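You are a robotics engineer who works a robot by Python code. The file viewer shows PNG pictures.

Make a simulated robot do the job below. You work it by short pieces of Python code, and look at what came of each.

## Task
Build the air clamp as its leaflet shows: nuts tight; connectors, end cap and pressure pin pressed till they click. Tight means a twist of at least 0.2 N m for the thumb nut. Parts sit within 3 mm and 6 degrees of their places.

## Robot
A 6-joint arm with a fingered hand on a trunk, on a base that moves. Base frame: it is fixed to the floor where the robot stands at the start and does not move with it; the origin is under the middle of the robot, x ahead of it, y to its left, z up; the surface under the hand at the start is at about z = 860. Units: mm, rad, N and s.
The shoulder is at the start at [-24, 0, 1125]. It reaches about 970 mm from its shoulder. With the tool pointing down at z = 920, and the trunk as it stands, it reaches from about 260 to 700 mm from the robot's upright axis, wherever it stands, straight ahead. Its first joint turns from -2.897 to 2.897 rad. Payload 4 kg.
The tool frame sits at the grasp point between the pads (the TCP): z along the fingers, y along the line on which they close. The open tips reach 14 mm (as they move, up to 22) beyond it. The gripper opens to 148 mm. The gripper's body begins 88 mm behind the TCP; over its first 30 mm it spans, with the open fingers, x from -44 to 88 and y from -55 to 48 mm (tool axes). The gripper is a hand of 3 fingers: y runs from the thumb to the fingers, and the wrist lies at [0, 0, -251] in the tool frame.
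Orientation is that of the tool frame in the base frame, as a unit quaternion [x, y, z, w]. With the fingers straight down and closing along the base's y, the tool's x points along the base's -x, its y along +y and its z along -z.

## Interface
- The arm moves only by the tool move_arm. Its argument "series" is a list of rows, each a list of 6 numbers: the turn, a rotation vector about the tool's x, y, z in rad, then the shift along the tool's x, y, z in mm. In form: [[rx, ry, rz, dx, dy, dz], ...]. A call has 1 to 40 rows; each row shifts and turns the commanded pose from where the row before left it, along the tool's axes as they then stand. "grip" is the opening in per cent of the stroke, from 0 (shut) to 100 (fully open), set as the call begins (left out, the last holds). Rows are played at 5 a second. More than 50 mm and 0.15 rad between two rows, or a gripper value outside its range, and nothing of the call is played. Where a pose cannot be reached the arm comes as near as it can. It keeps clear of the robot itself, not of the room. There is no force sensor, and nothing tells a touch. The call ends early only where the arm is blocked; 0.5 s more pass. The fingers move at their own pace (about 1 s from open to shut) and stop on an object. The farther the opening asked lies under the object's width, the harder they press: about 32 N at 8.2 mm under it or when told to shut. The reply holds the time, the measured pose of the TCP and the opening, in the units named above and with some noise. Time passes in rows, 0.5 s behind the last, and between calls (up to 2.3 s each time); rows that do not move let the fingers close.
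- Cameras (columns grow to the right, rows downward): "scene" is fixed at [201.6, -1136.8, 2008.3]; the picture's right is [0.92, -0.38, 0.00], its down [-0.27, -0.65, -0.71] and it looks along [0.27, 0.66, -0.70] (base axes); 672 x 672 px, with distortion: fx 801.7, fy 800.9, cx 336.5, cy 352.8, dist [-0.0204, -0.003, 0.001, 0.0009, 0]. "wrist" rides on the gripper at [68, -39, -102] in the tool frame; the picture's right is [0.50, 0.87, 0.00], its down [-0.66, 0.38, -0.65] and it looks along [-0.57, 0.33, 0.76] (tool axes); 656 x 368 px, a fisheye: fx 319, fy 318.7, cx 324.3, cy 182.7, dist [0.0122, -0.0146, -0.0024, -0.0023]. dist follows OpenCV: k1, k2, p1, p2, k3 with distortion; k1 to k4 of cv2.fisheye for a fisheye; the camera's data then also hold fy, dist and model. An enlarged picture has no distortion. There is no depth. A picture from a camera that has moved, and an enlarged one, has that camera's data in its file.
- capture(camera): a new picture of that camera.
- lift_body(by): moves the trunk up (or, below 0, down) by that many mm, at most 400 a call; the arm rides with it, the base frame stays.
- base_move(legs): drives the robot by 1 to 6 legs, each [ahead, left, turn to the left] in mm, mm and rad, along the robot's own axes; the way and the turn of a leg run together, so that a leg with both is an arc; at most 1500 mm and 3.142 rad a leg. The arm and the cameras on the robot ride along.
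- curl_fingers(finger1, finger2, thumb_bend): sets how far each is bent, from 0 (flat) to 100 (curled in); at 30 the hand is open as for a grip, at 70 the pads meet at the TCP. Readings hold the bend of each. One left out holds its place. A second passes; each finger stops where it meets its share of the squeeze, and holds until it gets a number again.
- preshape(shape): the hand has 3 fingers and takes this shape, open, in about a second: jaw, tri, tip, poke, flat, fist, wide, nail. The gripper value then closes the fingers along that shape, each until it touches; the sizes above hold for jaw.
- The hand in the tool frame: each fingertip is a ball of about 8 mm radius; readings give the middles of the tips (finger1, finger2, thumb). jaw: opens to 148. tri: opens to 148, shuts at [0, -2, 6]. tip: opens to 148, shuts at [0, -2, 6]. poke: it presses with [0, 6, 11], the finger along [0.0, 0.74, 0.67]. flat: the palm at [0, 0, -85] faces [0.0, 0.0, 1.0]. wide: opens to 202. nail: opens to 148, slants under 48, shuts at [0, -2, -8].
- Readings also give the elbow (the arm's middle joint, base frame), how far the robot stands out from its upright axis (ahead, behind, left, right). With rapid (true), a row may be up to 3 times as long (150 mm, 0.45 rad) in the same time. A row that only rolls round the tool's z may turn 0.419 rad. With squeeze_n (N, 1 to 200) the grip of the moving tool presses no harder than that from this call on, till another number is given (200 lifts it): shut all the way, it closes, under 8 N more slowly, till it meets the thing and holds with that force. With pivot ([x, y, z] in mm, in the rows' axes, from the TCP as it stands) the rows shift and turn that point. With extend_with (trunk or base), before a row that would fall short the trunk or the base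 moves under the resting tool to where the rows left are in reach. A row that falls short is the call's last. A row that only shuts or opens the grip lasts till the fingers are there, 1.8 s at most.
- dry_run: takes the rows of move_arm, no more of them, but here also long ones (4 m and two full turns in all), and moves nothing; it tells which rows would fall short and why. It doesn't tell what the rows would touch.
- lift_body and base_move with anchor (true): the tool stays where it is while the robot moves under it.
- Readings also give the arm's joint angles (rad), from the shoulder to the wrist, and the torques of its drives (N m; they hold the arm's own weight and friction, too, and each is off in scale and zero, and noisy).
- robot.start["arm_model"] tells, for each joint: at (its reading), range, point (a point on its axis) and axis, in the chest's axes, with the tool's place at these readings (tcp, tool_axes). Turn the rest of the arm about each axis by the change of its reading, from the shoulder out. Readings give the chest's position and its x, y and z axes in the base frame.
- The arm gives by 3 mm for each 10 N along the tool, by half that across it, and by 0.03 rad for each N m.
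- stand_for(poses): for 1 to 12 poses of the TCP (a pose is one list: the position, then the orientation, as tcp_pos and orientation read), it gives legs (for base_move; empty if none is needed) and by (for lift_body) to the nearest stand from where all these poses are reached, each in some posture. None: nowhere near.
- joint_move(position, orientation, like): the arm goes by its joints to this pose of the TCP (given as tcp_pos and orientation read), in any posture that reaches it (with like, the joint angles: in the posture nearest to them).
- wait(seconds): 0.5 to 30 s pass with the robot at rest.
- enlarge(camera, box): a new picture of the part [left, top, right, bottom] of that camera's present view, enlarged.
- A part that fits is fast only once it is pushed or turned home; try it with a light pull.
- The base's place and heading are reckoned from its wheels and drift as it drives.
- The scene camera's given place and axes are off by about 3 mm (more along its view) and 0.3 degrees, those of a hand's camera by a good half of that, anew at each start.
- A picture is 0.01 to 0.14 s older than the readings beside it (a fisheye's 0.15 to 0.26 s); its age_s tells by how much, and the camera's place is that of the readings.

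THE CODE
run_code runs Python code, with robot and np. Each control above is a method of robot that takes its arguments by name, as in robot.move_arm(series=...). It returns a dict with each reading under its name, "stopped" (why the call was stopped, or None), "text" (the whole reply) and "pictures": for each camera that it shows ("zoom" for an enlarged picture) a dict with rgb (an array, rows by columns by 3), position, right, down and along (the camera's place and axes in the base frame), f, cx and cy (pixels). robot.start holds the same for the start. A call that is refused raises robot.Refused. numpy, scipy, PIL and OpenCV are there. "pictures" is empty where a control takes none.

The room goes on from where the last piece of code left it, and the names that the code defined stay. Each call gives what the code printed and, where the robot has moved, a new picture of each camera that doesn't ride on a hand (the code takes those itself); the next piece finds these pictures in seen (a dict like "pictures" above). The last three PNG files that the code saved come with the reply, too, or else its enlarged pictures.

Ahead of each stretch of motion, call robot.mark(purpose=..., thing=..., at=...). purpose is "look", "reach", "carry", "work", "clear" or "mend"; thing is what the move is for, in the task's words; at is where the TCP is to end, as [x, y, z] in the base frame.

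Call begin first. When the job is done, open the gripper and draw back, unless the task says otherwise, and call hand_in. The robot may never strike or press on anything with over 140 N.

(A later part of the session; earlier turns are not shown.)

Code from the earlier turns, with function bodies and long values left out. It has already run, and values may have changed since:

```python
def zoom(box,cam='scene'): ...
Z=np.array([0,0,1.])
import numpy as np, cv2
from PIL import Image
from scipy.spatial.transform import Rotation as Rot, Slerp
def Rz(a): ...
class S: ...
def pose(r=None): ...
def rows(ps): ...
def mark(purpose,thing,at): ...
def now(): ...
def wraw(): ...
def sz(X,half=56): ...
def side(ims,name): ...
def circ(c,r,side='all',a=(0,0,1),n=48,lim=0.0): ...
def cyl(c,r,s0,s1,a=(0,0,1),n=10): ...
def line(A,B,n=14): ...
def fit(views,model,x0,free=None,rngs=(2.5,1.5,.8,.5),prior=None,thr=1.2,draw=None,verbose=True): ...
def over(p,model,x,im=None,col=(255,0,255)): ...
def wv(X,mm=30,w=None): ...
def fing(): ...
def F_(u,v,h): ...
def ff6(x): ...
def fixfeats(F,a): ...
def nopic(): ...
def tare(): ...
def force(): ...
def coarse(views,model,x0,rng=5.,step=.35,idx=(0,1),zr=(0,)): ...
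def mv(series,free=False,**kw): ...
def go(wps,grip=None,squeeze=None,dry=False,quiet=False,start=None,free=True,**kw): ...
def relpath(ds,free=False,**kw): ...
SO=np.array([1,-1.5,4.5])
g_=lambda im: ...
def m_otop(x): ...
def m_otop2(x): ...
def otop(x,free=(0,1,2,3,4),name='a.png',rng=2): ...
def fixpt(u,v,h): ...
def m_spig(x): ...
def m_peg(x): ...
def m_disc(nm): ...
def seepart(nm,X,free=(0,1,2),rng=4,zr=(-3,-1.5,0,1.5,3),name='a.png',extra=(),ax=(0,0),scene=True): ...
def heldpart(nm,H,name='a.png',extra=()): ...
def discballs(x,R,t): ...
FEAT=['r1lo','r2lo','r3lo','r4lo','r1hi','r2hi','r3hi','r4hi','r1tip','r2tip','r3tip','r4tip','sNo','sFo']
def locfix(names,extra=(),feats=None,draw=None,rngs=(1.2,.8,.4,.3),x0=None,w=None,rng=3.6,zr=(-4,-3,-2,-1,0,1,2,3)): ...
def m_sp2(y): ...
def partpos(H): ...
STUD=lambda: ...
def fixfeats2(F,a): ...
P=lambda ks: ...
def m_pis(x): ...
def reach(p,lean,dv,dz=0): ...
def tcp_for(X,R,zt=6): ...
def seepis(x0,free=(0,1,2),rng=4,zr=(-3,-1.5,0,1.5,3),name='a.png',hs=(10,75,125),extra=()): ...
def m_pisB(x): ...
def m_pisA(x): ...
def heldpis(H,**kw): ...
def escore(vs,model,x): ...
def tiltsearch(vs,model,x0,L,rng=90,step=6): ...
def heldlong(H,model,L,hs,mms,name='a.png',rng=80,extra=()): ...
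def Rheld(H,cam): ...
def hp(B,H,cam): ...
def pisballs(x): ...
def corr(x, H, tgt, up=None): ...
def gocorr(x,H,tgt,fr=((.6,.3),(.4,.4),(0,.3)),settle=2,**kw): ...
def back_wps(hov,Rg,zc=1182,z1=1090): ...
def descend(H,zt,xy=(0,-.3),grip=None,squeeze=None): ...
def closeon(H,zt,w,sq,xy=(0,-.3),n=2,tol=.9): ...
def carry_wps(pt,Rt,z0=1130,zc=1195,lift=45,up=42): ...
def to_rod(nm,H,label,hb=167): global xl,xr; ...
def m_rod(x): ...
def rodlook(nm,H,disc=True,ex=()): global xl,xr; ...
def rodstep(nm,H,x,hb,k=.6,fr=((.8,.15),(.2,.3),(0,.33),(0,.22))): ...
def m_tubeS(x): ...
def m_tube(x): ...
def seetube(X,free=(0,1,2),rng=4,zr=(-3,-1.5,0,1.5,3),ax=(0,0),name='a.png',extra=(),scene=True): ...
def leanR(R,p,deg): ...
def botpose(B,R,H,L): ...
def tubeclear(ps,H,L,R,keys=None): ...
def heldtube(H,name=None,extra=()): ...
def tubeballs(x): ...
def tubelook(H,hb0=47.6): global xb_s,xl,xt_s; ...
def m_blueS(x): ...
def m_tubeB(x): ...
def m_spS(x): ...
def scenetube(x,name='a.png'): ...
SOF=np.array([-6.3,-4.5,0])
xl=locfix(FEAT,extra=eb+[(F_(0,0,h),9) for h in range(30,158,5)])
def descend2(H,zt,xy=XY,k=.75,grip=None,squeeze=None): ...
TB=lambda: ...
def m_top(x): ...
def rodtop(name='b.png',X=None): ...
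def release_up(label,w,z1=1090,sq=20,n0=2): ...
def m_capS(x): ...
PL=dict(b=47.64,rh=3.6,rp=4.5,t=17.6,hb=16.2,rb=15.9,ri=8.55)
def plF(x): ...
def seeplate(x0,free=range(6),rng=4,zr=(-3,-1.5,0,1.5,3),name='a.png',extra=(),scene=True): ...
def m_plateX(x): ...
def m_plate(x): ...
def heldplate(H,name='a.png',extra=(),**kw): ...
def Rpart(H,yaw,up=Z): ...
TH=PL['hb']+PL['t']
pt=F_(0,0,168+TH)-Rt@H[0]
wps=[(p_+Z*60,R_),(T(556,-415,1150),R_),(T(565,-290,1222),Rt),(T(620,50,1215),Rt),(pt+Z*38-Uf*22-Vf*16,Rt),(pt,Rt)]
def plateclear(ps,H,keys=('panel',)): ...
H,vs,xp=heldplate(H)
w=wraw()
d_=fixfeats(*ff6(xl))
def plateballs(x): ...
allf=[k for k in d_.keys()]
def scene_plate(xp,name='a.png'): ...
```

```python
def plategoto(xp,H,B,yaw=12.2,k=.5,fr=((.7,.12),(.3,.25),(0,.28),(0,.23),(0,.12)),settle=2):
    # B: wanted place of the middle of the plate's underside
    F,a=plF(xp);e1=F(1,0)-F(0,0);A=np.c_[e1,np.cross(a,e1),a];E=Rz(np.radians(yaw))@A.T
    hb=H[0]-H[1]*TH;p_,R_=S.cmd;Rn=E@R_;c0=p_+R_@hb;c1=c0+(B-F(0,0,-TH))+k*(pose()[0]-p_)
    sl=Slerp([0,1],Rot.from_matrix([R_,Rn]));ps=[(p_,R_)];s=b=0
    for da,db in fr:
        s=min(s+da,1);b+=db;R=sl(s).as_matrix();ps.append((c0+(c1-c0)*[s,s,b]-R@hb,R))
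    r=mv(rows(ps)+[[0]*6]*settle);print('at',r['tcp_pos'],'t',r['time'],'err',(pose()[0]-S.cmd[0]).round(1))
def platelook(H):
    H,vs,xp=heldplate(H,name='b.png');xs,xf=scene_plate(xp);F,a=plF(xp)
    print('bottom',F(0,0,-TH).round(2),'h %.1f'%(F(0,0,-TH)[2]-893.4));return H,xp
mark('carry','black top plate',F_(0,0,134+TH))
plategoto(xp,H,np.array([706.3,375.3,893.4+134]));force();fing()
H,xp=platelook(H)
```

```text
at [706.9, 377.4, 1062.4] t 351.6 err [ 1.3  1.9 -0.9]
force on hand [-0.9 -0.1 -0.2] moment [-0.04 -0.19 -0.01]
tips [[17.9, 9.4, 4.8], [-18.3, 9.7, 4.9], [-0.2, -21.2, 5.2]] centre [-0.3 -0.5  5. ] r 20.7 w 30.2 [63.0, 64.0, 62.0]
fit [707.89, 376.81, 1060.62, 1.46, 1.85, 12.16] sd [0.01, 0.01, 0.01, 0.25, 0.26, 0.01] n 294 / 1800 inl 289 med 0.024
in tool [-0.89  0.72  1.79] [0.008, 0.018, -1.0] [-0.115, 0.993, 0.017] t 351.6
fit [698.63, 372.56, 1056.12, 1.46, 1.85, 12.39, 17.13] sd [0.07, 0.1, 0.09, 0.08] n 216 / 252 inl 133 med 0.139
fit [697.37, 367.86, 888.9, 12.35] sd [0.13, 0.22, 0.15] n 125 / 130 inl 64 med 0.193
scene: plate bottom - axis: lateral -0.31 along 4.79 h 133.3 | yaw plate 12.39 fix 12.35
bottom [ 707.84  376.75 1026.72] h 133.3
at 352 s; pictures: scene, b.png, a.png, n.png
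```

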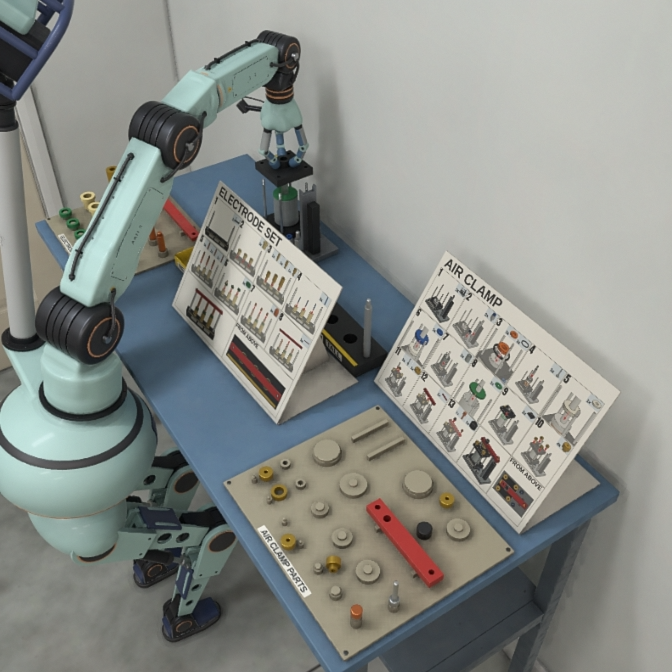

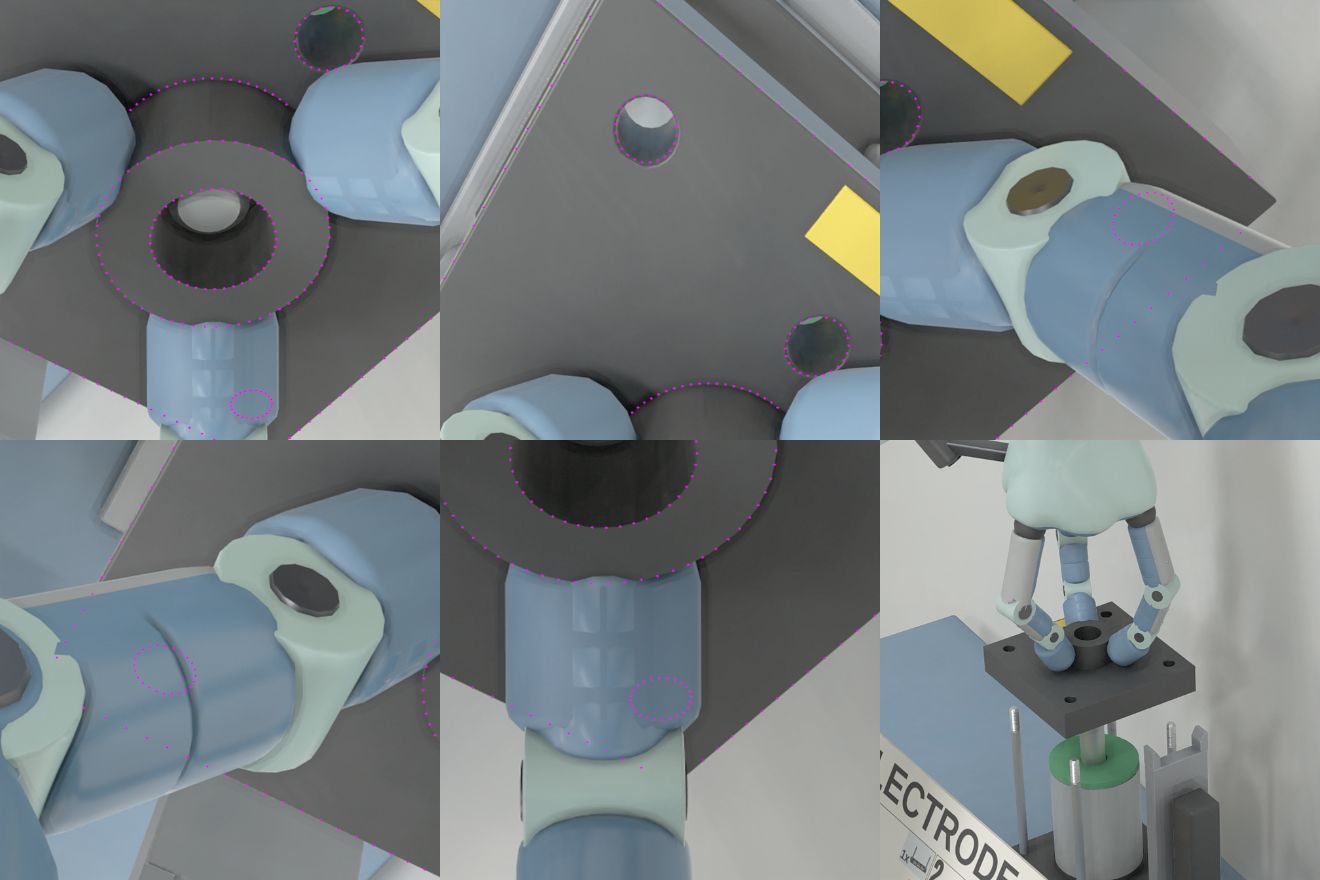

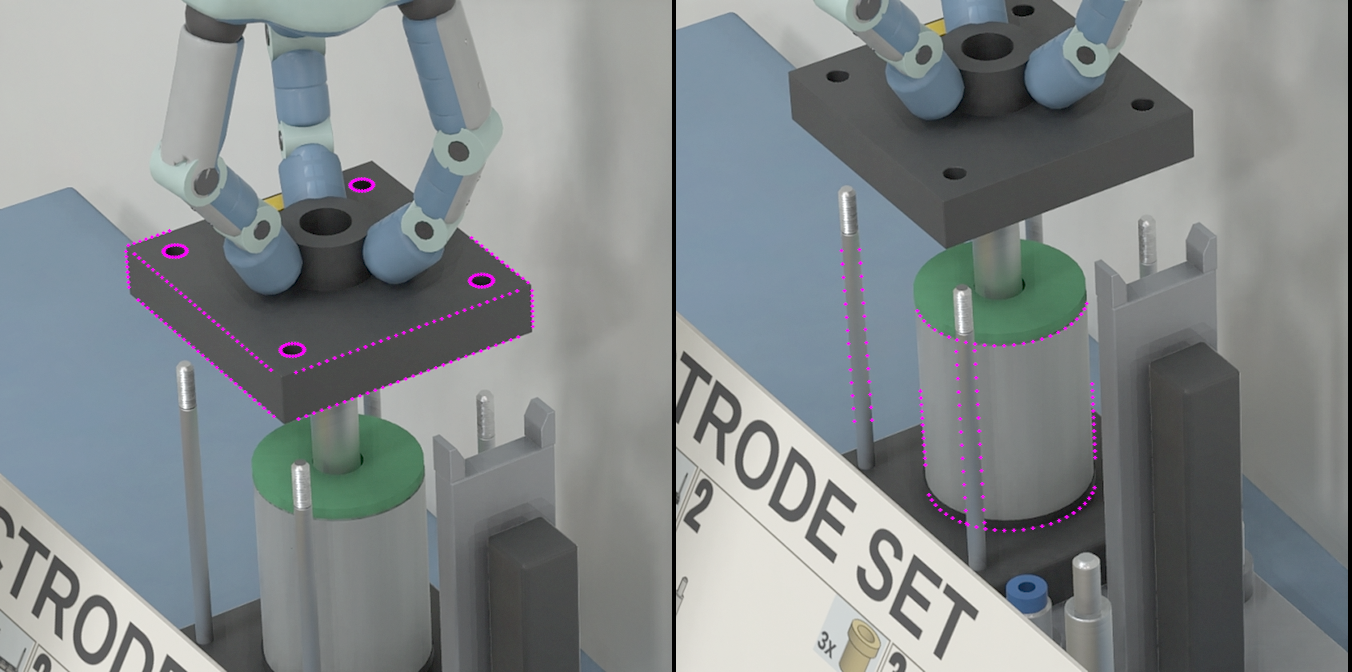

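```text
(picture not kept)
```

```python
def rodtop2(X,name='b.png',extra=None):
    v=wv(X,mm=12)
    m=lambda x:[circ(x[:3],4.55,'far',n=40,lim=-.3),circ(x[:3]-Z*1.45,6,'far',n=30,lim=-.2)]
    x0=coarse([v],lambda x:m(x)[:1],np.r_[X],rng=2.5,step=.15);xt=fit([v],lambda x:m(x)[:1],x0,free=(0,1),rngs=(.5,.3,.2))
    if name: side([g_(over(v,m,xt))],name)
    nopic();return xt
xt=rodtop2(np.array([707,376,893.4+158.1]));F,a=plF(xp);print('bore - rod',(F(0,0,-TH)-xt).round(2))
```

```text
fit [708.16, 376.0, 1051.5] sd [0.01, 0.01] n 20 / 20 inl 20 med 0.014
bore - rod [ -0.32   0.75 -24.78]
at 352 s; pictures: b.png, n.png
```

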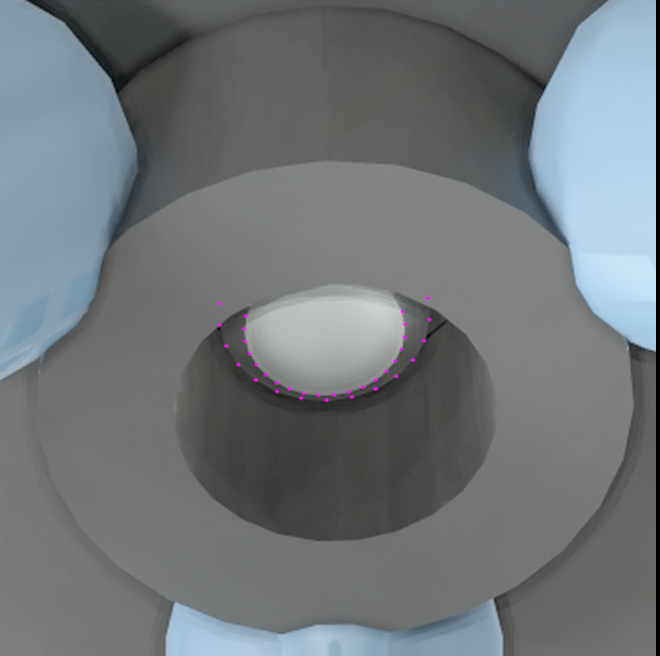

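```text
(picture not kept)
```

```python
mark('carry','black top plate',S.cmd[0]-Z*21)
relpath([np.array([.6,-.3,-2.5]),np.array([.3,0,-2.5]),-Z*3,-Z*5,-Z*5,-Z*3,Z*0,Z*0]);force();fing();print((pose()[0]-S.cmd[0]).round(1))
H,vs,xp=heldplate(H,name=None);F,a=plF(xp);print('bottom',F(0,0,-TH).round(2),'h %.1f'%(F(0,0,-TH)[2]-893.4))
xt=rodtop2(np.array([xp[0],xp[1],893.4+158.1]),name=None);print('bore - rod',(F(0,0,-TH)-xt).round(2))
side([g_(wv(F(-36,36,-24),mm=10)['rgb']),g_(wv(xp[:3]+Z*5,mm=22)['rgb']),g_(sz(fixpt(0,0,112)-SO+SOF,36)['rgb'])],'a.png');nopic()
```

```text
at [707.3, 375.7, 1041.6] w 30.2 t 353.3
force on hand [-0.6  0.2  0.4] moment [-0.16 -0.04 -0.01]
tips [[17.7, 11.1, 5.0], [-18.3, 9.7, 4.9], [-0.2, -21.2, 5.2]] centre [ 0.1 -0.3  5. ] r 20.9 w 30.2 [63.0, 64.0, 62.0]
[ 0.8  0.5 -0.7]
fit [708.6, 375.08, 1039.86, 9.65, 5.76, 11.04] sd [0.01, 0.01, 0.01, 0.27, 0.28, 0.01] n 295 / 1800 inl 283 med 0.026
in tool [-1.01  1.01  1.75] [0.008, 0.025, -1.0] [-0.135, 0.991, 0.024] t 353.3
bottom [ 708.28  374.89 1005.96] h 112.6
fit [707.76, 374.79, 1051.5] sd [0.05, 0.04] n 19 / 20 inl 19 med 0.054
bore - rod [  0.52   0.1  -45.54]
at 353 s; pictures: scene, a.png, n.png
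```

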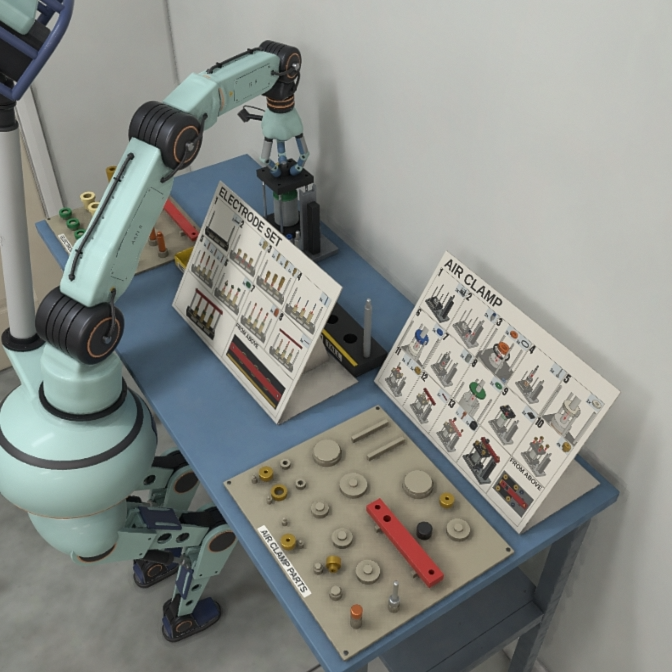

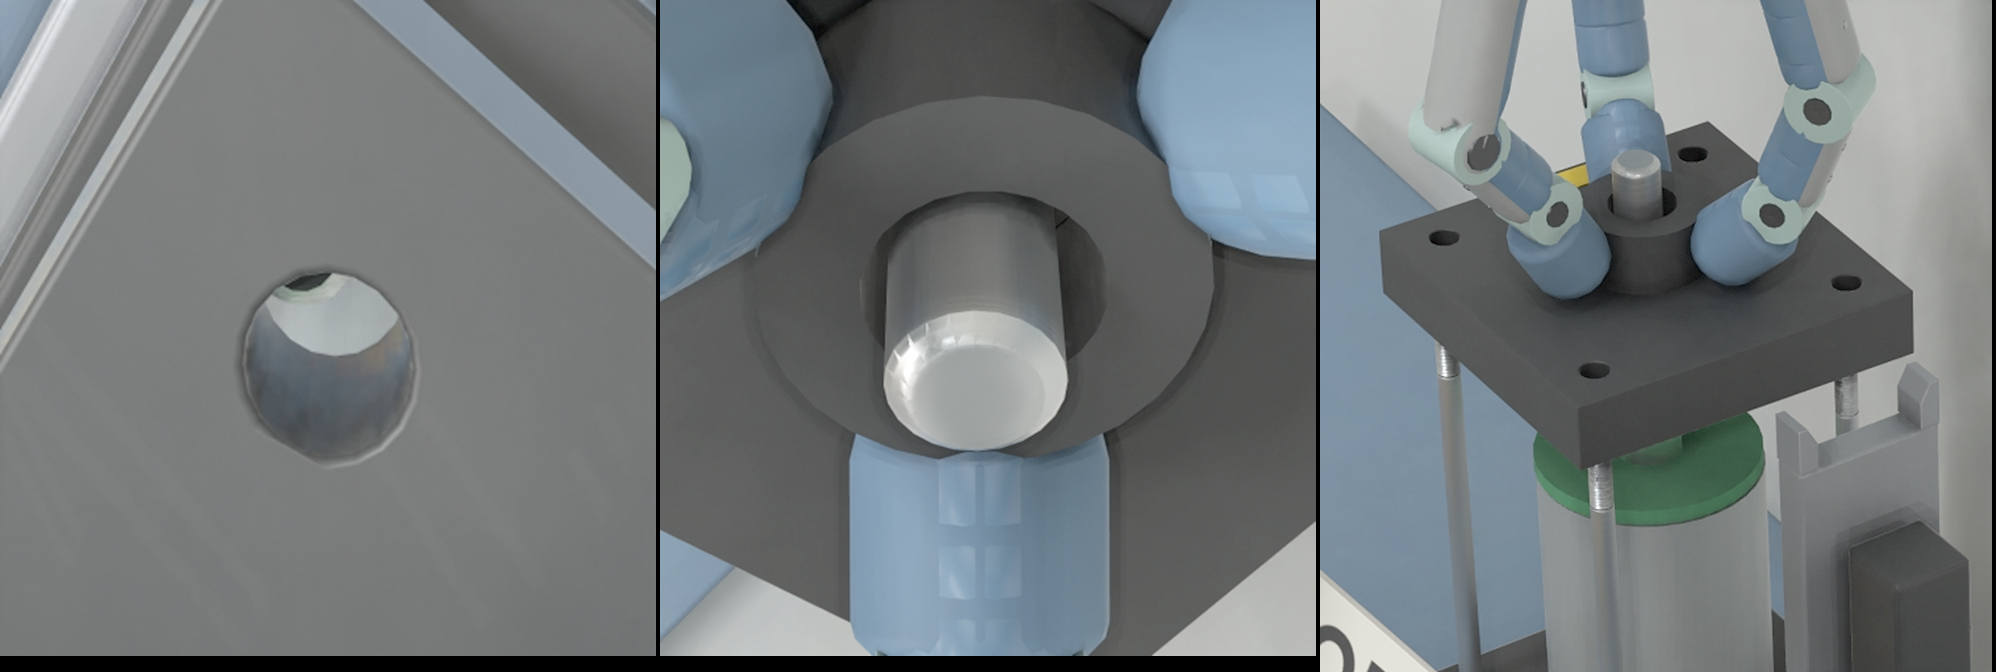

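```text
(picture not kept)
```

```python
mark('carry','black top plate',S.cmd[0]-Z*13)
plategoto(xp,H,np.array([708.0,374.7,893.4+99.5]),yaw=12.35,k=.3,fr=((.7,.08),(.3,.1),(0,.14),(0,.18),(0,.2),(0,.18),(0,.12)));force();fing()
H,vs,xp=heldplate(H,name=None);F,a=plF(xp);print('bottom',F(0,0,-TH).round(2),'h %.1f'%(F(0,0,-TH)[2]-893.4))
side([g_(wv(F(-36,36,-24),mm=10)['rgb']),g_(sz(fixpt(0,0,105)-SO+SOF,36)['rgb'])],'a.png');nopic()
```

```text
at [707.0, 376.2, 1028.6] t 355.2 err [ 0.9  1.3 -0.4]
force on hand [-1.3 -0.8  0.3] moment [ 0.05 -0.08 -0.02]
tips [[17.7, 11.1, 5.0], [-16.8, 10.1, 5.0], [-0.2, -21.2, 5.2]] centre [ 0.8 -0.6  5.1] r 20.6 w 29.8 [63.0, 64.0, 62.0]
fit [708.44, 375.95, 1026.75, 2.55, 3.83, 12.46] sd [0.01, 0.01, 0.02, 0.44, 0.41, 0.01] n 294 / 1800 inl 284 med 0.035
in tool [-0.75  1.22  1.87] [0.016, 0.033, -0.999] [-0.132, 0.991, 0.03] t 355.2
bottom [708.36 375.82 992.85] h 99.5
at 355 s; pictures: scene, a.png, n.png
```

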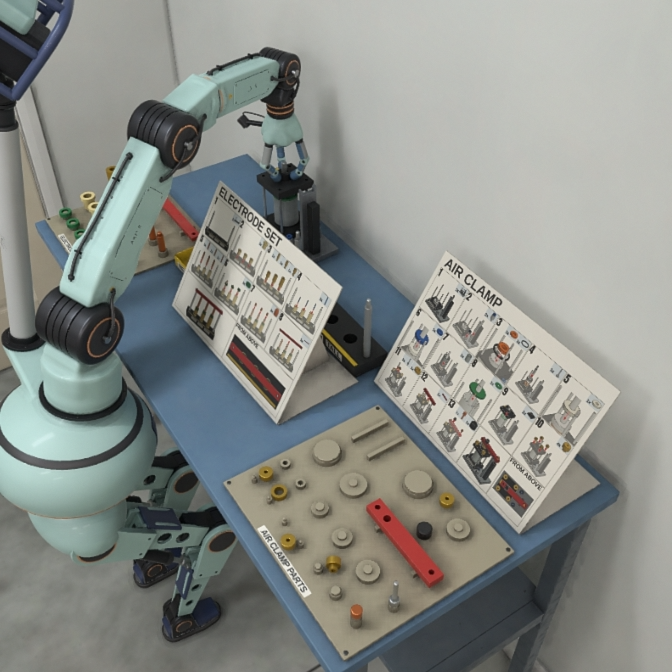

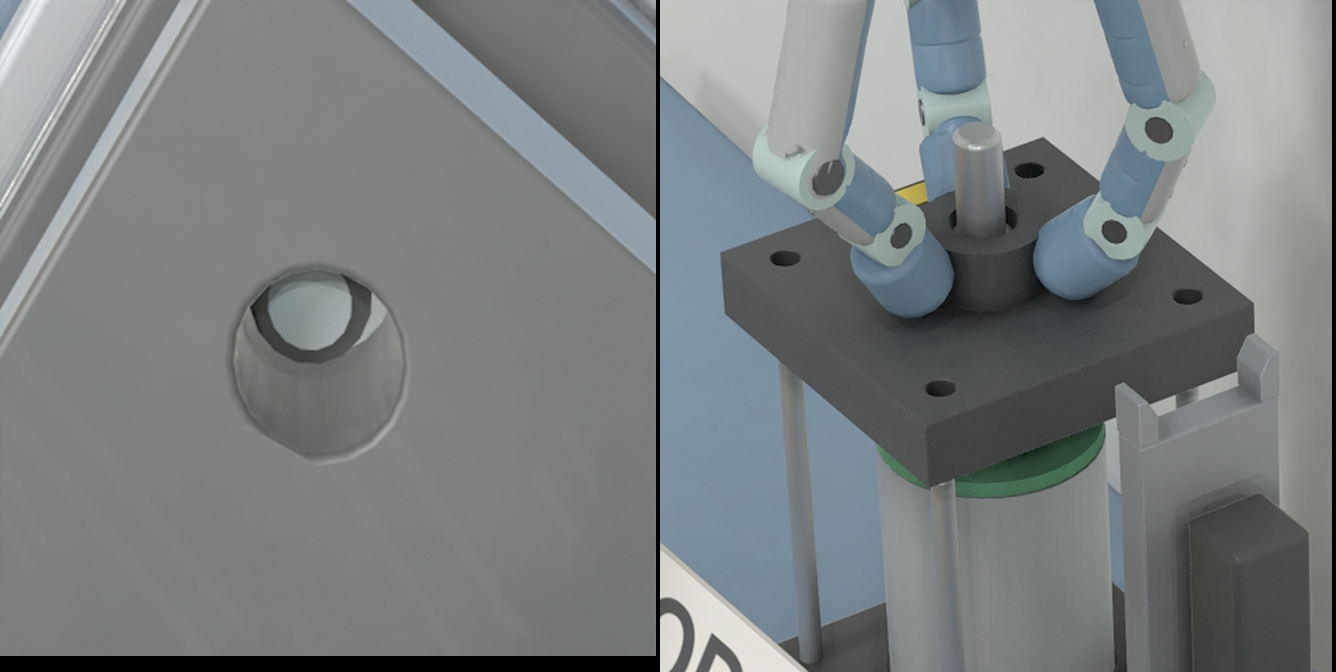

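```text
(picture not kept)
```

```python
mark('carry','black top plate',S.cmd[0]-Z*24.5)
relpath([np.array([-.2,-.2,-4]),np.array([-.2,-.2,-6]),-Z*6,-Z*4.5,-Z*2.7,-Z*1.3,Z*0,Z*0]);force();fing();print((pose()[0]-S.cmd[0]).round(1))
H,vs,xp=heldplate(H,name=None);F,a=plF(xp);print('bottom',F(0,0,-TH).round(2),'h %.1f'%(F(0,0,-TH)[2]-893.4))
side([g_(wv(F(-36,36,-12),mm=16)['rgb']),g_(sz(fixpt(0,0,85)-SO+SOF,42)['rgb'])],'a.png');nopic()
```

```text
at [705.1, 374.4, 1019.9] w 32.9 t 356.9
force on hand [-1.5 -0.6 36.4] moment [ 0.2  -0.18 -0.01]
tips [[17.7, 11.1, 5.0], [-16.7, 11.4, 3.3], [0.1, -19.1, 2.9]] centre [0.4 0.9 3.7] r 20.1 w 32.9 [63.0, 64.0, 61.0]
[-0.6 -0.1 15.4]
fit [707.41, 374.48, 1020.63, 0.86, -0.22, 12.14] sd [0.01, 0.01, 0.02, 0.57, 0.5, 0.02] n 289 / 1800 inl 279 med 0.041
in tool [-0.71  2.22 -0.65] [0.013, 0.039, -0.999] [-0.136, 0.99, 0.037] t 356.9
bottom [707.38 374.48 986.73] h 93.3
at 357 s; pictures: scene, a.png, n.png
```

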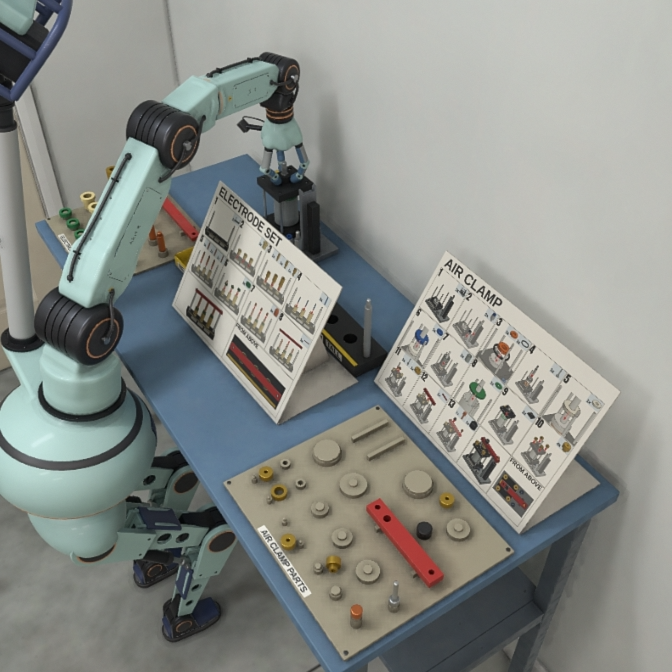

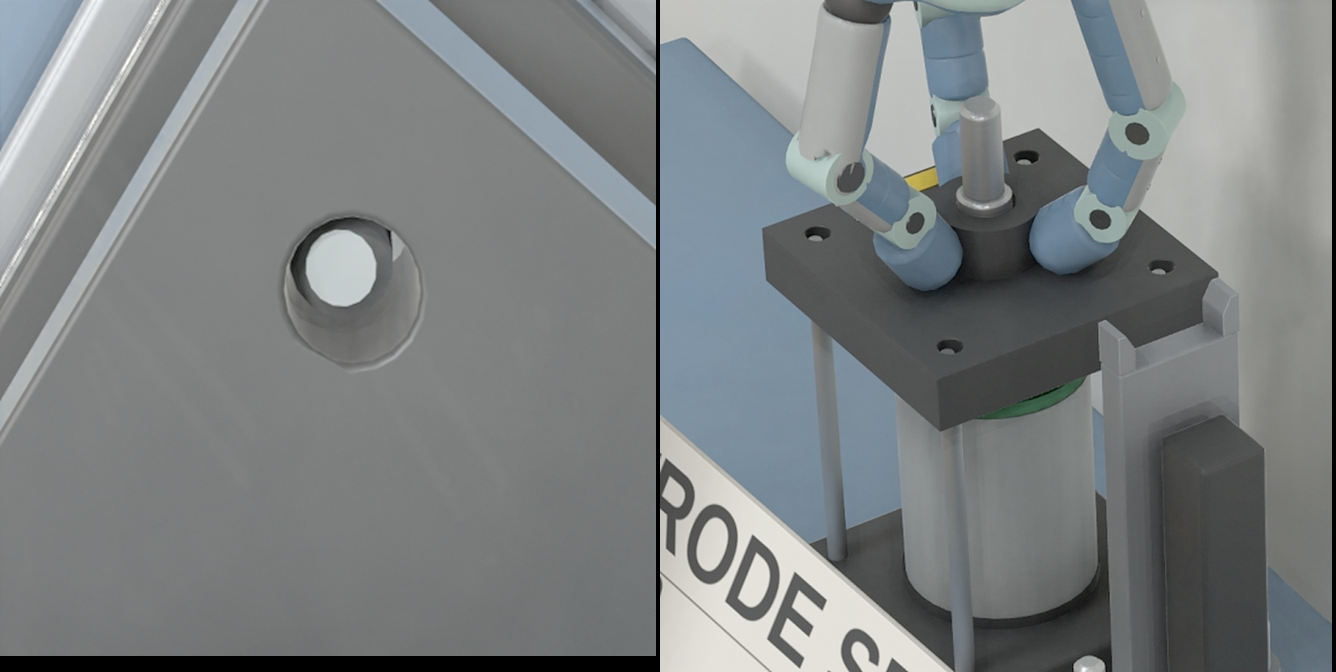

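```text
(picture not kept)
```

```python
mark('mend','black top plate',S.cmd[0]+Z*15.5)
relpath([Z*7,Z*6,Z*2.5,Z*0,Z*0]);force();fing();print((pose()[0]-S.cmd[0]).round(1))
H,vs,xp=heldplate(H,name=None);F,a=plF(xp);print('bottom',F(0,0,-TH).round(2),'h %.1f'%(F(0,0,-TH)[2]-893.4))
side([g_(wv(F(-36,36,-18),mm=8)['rgb']),g_(sz(fixpt(0,0,105)-SO+SOF,30)['rgb']),g_(sz(fixpt(-10,-30,82)-SO+SOF,20)['rgb'])],'a.png');nopic()
```

```text
at [705.6, 374.1, 1019.5] w 31.4 t 358.3
force on hand [-1.5  0.5 -0. ] moment [-0.04 -0.12 -0.  ]
tips [[17.7, 11.1, 5.0], [-18.2, 9.5, 5.2], [0.5, -20.9, 3.9]] centre [ 0.2 -0.1  4.7] r 20.8 w 31.4 [64.0, 64.0, 61.0]
[-0.1 -0.4 -0.5]
fit [706.79, 373.62, 1018.11, -6.93, -14.1, 11.63] sd [0.02, 0.01, 0.03, 0.72, 0.58, 0.02] n 290 / 1800 inl 275 med 0.047
in tool [-0.88  0.91  1.4 ] [0.004, 0.017, -1.0] [-0.146, 0.989, 0.016] t 358.3
bottom [707.02 374.1  984.21] h 90.8
at 358 s; pictures: scene, n.png
```

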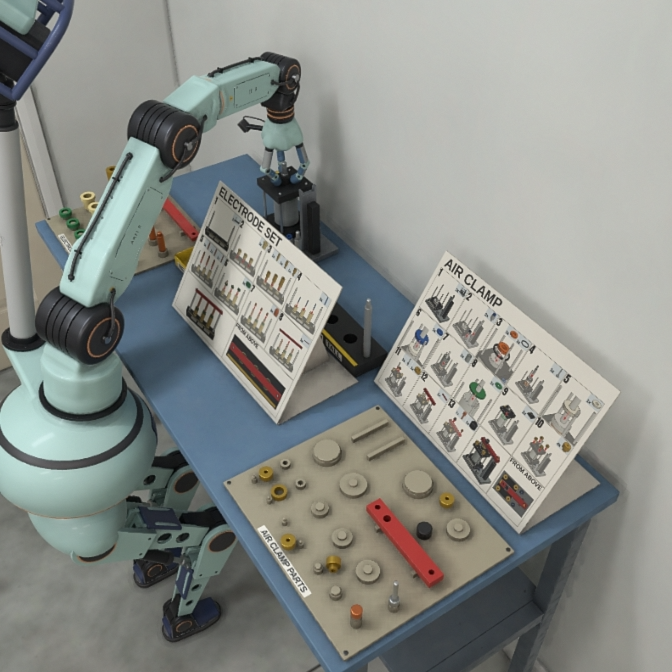

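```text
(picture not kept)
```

```python
side([zoom([485,385,535,435]),zoom([510,425,570,485]),zoom([455,435,515,495])],'b.png');nopic()
```

```text
at 358 s; pictures: n.png
```

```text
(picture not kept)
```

```python
import os; print(os.getcwd(), [(f,os.path.getmtime(f)) for f in os.listdir('.') if f.endswith('png')][:8])
side([g_(wv(F(-36,36,-18),mm=8)['rgb']),g_(sz(fixpt(0,0,105)-SO+SOF,30)['rgb']),g_(sz(fixpt(-10,-30,82)-SO+SOF,20)['rgb'])],'c.png')
side([zoom([485,385,535,435]),zoom([510,425,570,485]),zoom([455,435,515,495])],'d.png');nopic()
```

```text
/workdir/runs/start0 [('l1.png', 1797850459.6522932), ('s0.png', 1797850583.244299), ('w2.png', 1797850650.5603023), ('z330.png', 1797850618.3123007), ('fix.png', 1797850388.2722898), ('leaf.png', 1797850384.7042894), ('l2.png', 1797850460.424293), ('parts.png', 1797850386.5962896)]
at 358 s; pictures: n.png
```

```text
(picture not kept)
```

View /workdir/runs/start0/c.png

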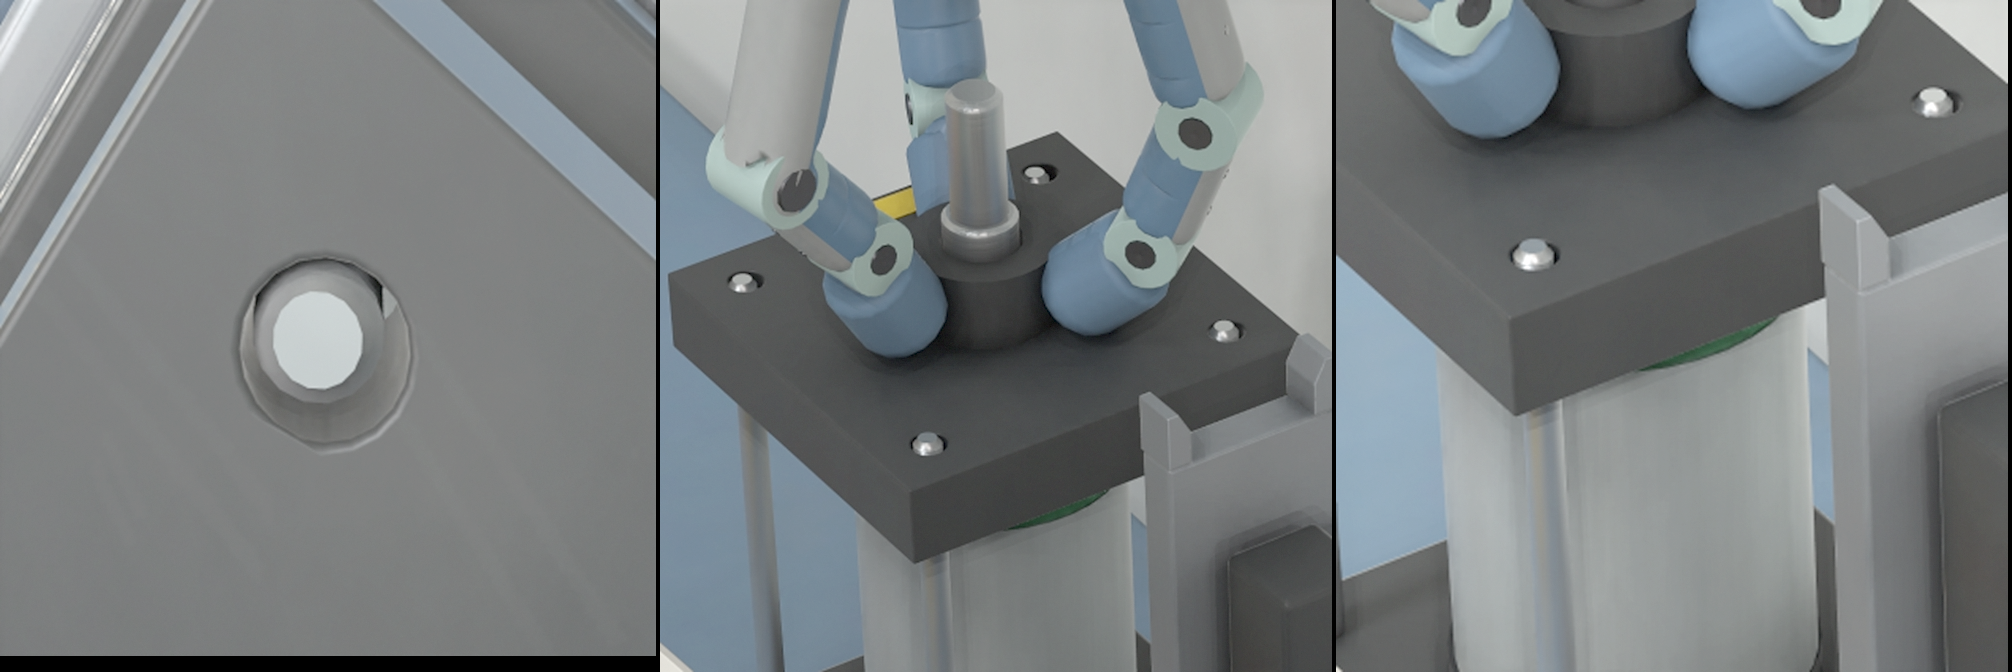

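View /workdir/runs/start0/d.png

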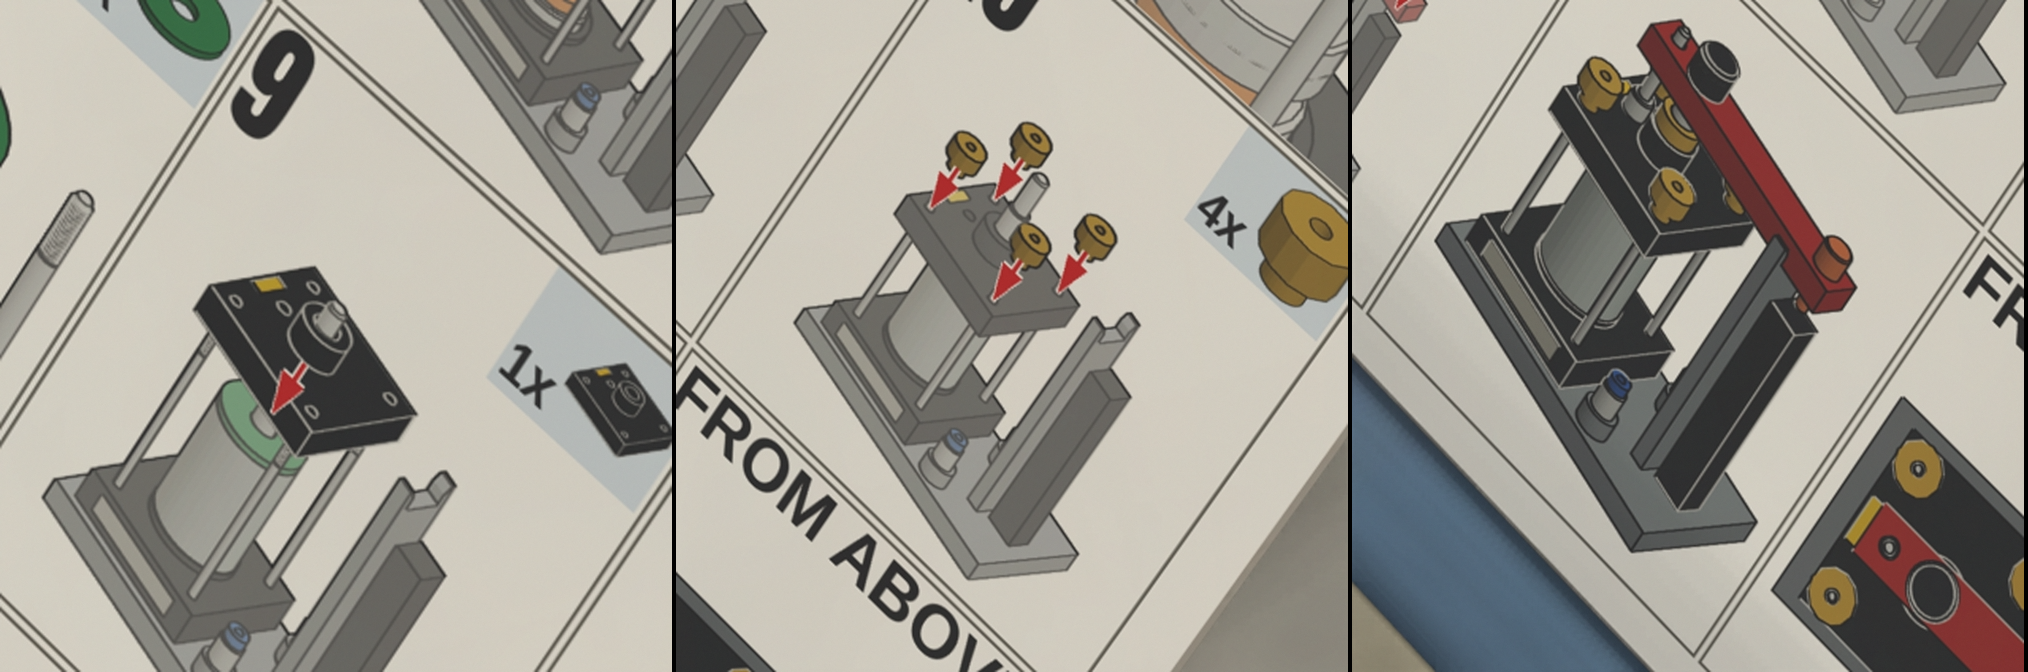

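```python
mark('carry','black top plate',S.cmd[0]-Z*15.5)
relpath([-Z*2,-Z*3,-Z*3,Z*0,Z*0]);F_now=force();print((pose()[0]-S.cmd[0]).round(1))
if F_now[2]<4:
    relpath([-Z*3,-Z*2.8,-Z*1.7,Z*0,Z*0]);force();print((pose()[0]-S.cmd[0]).round(1))
H,vs,xp=heldplate(H,name=None);F,a=plF(xp);print('bottom',F(0,0,-TH).round(2),'h %.1f'%(F(0,0,-TH)[2]-893.4))
side([g_(wv(F(-36,36,-12),mm=16)['rgb']),g_(sz(fixpt(0,0,85)-SO+SOF,42)['rgb'])],'a.png')
```

```text
at [706.4, 374.9, 1013.5] w 30.6 t 359.4
force on hand [-1.2 -0.8 -0.1] moment [ 0.08 -0.1  -0.02]
[0.7 0.4 1.5]
at [706.0, 377.2, 1005.2] w 30.5 t 360.5
force on hand [-1.2 -0.4  1.8] moment [-0.11 -0.24 -0.04]
[0.3 2.7 0.7]
fit [707.29, 377.03, 1003.64, -1.27, 0.53, 12.15] sd [0.02, 0.01, 0.03, 0.62, 0.5, 0.02] n 272 / 1800 inl 264 med 0.042
in tool [-0.62  1.11  1.58] [0.013, 0.027, -1.0] [-0.137, 0.99, 0.025] t 360.5
bottom [707.33 377.01 969.74] h 76.3
at 361 s; pictures: scene, n.png, a.png
```

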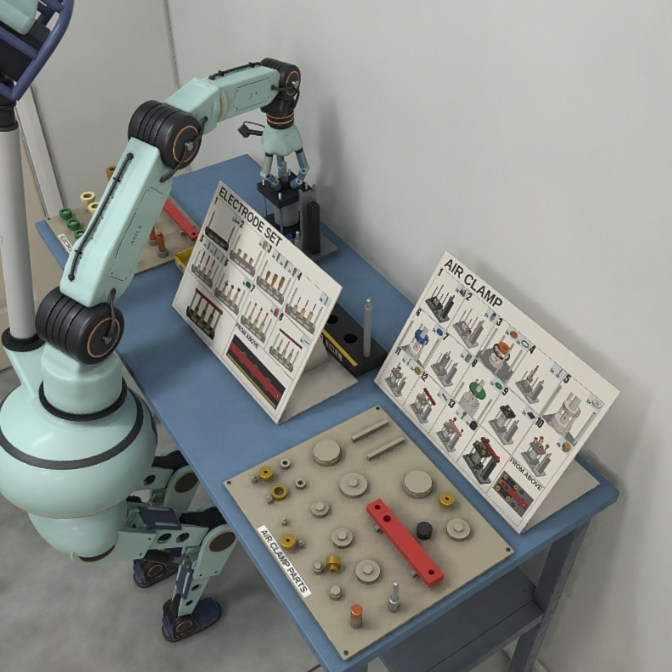

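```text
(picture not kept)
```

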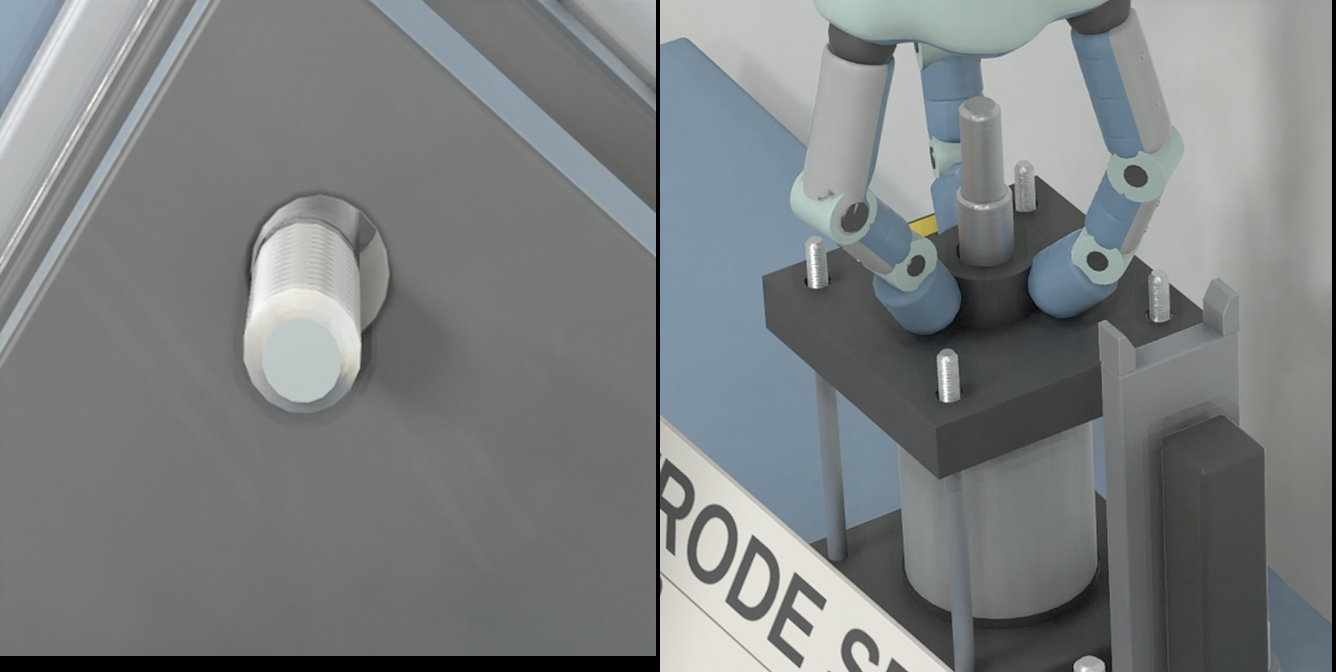

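```python
release_up('black top plate',42,z1=1080)
ims=[sz(np.array(P_)-SO,14) for P_ in ((413,-308,890),(401,-452,890),(678,-479,890),(455,-515,878))]
side(ims[:2],'c.png');side(ims[2:],'b.png')
side([g_(sz(fixpt(0,0,75)-SO+SOF,48)['rgb']),g_(sz(fixpt(-36,-36,102)-SO+SOF,8)['rgb'])],'a.png')
```

```text
at 363 s; pictures: scene, c.png, b.png, a.png
```

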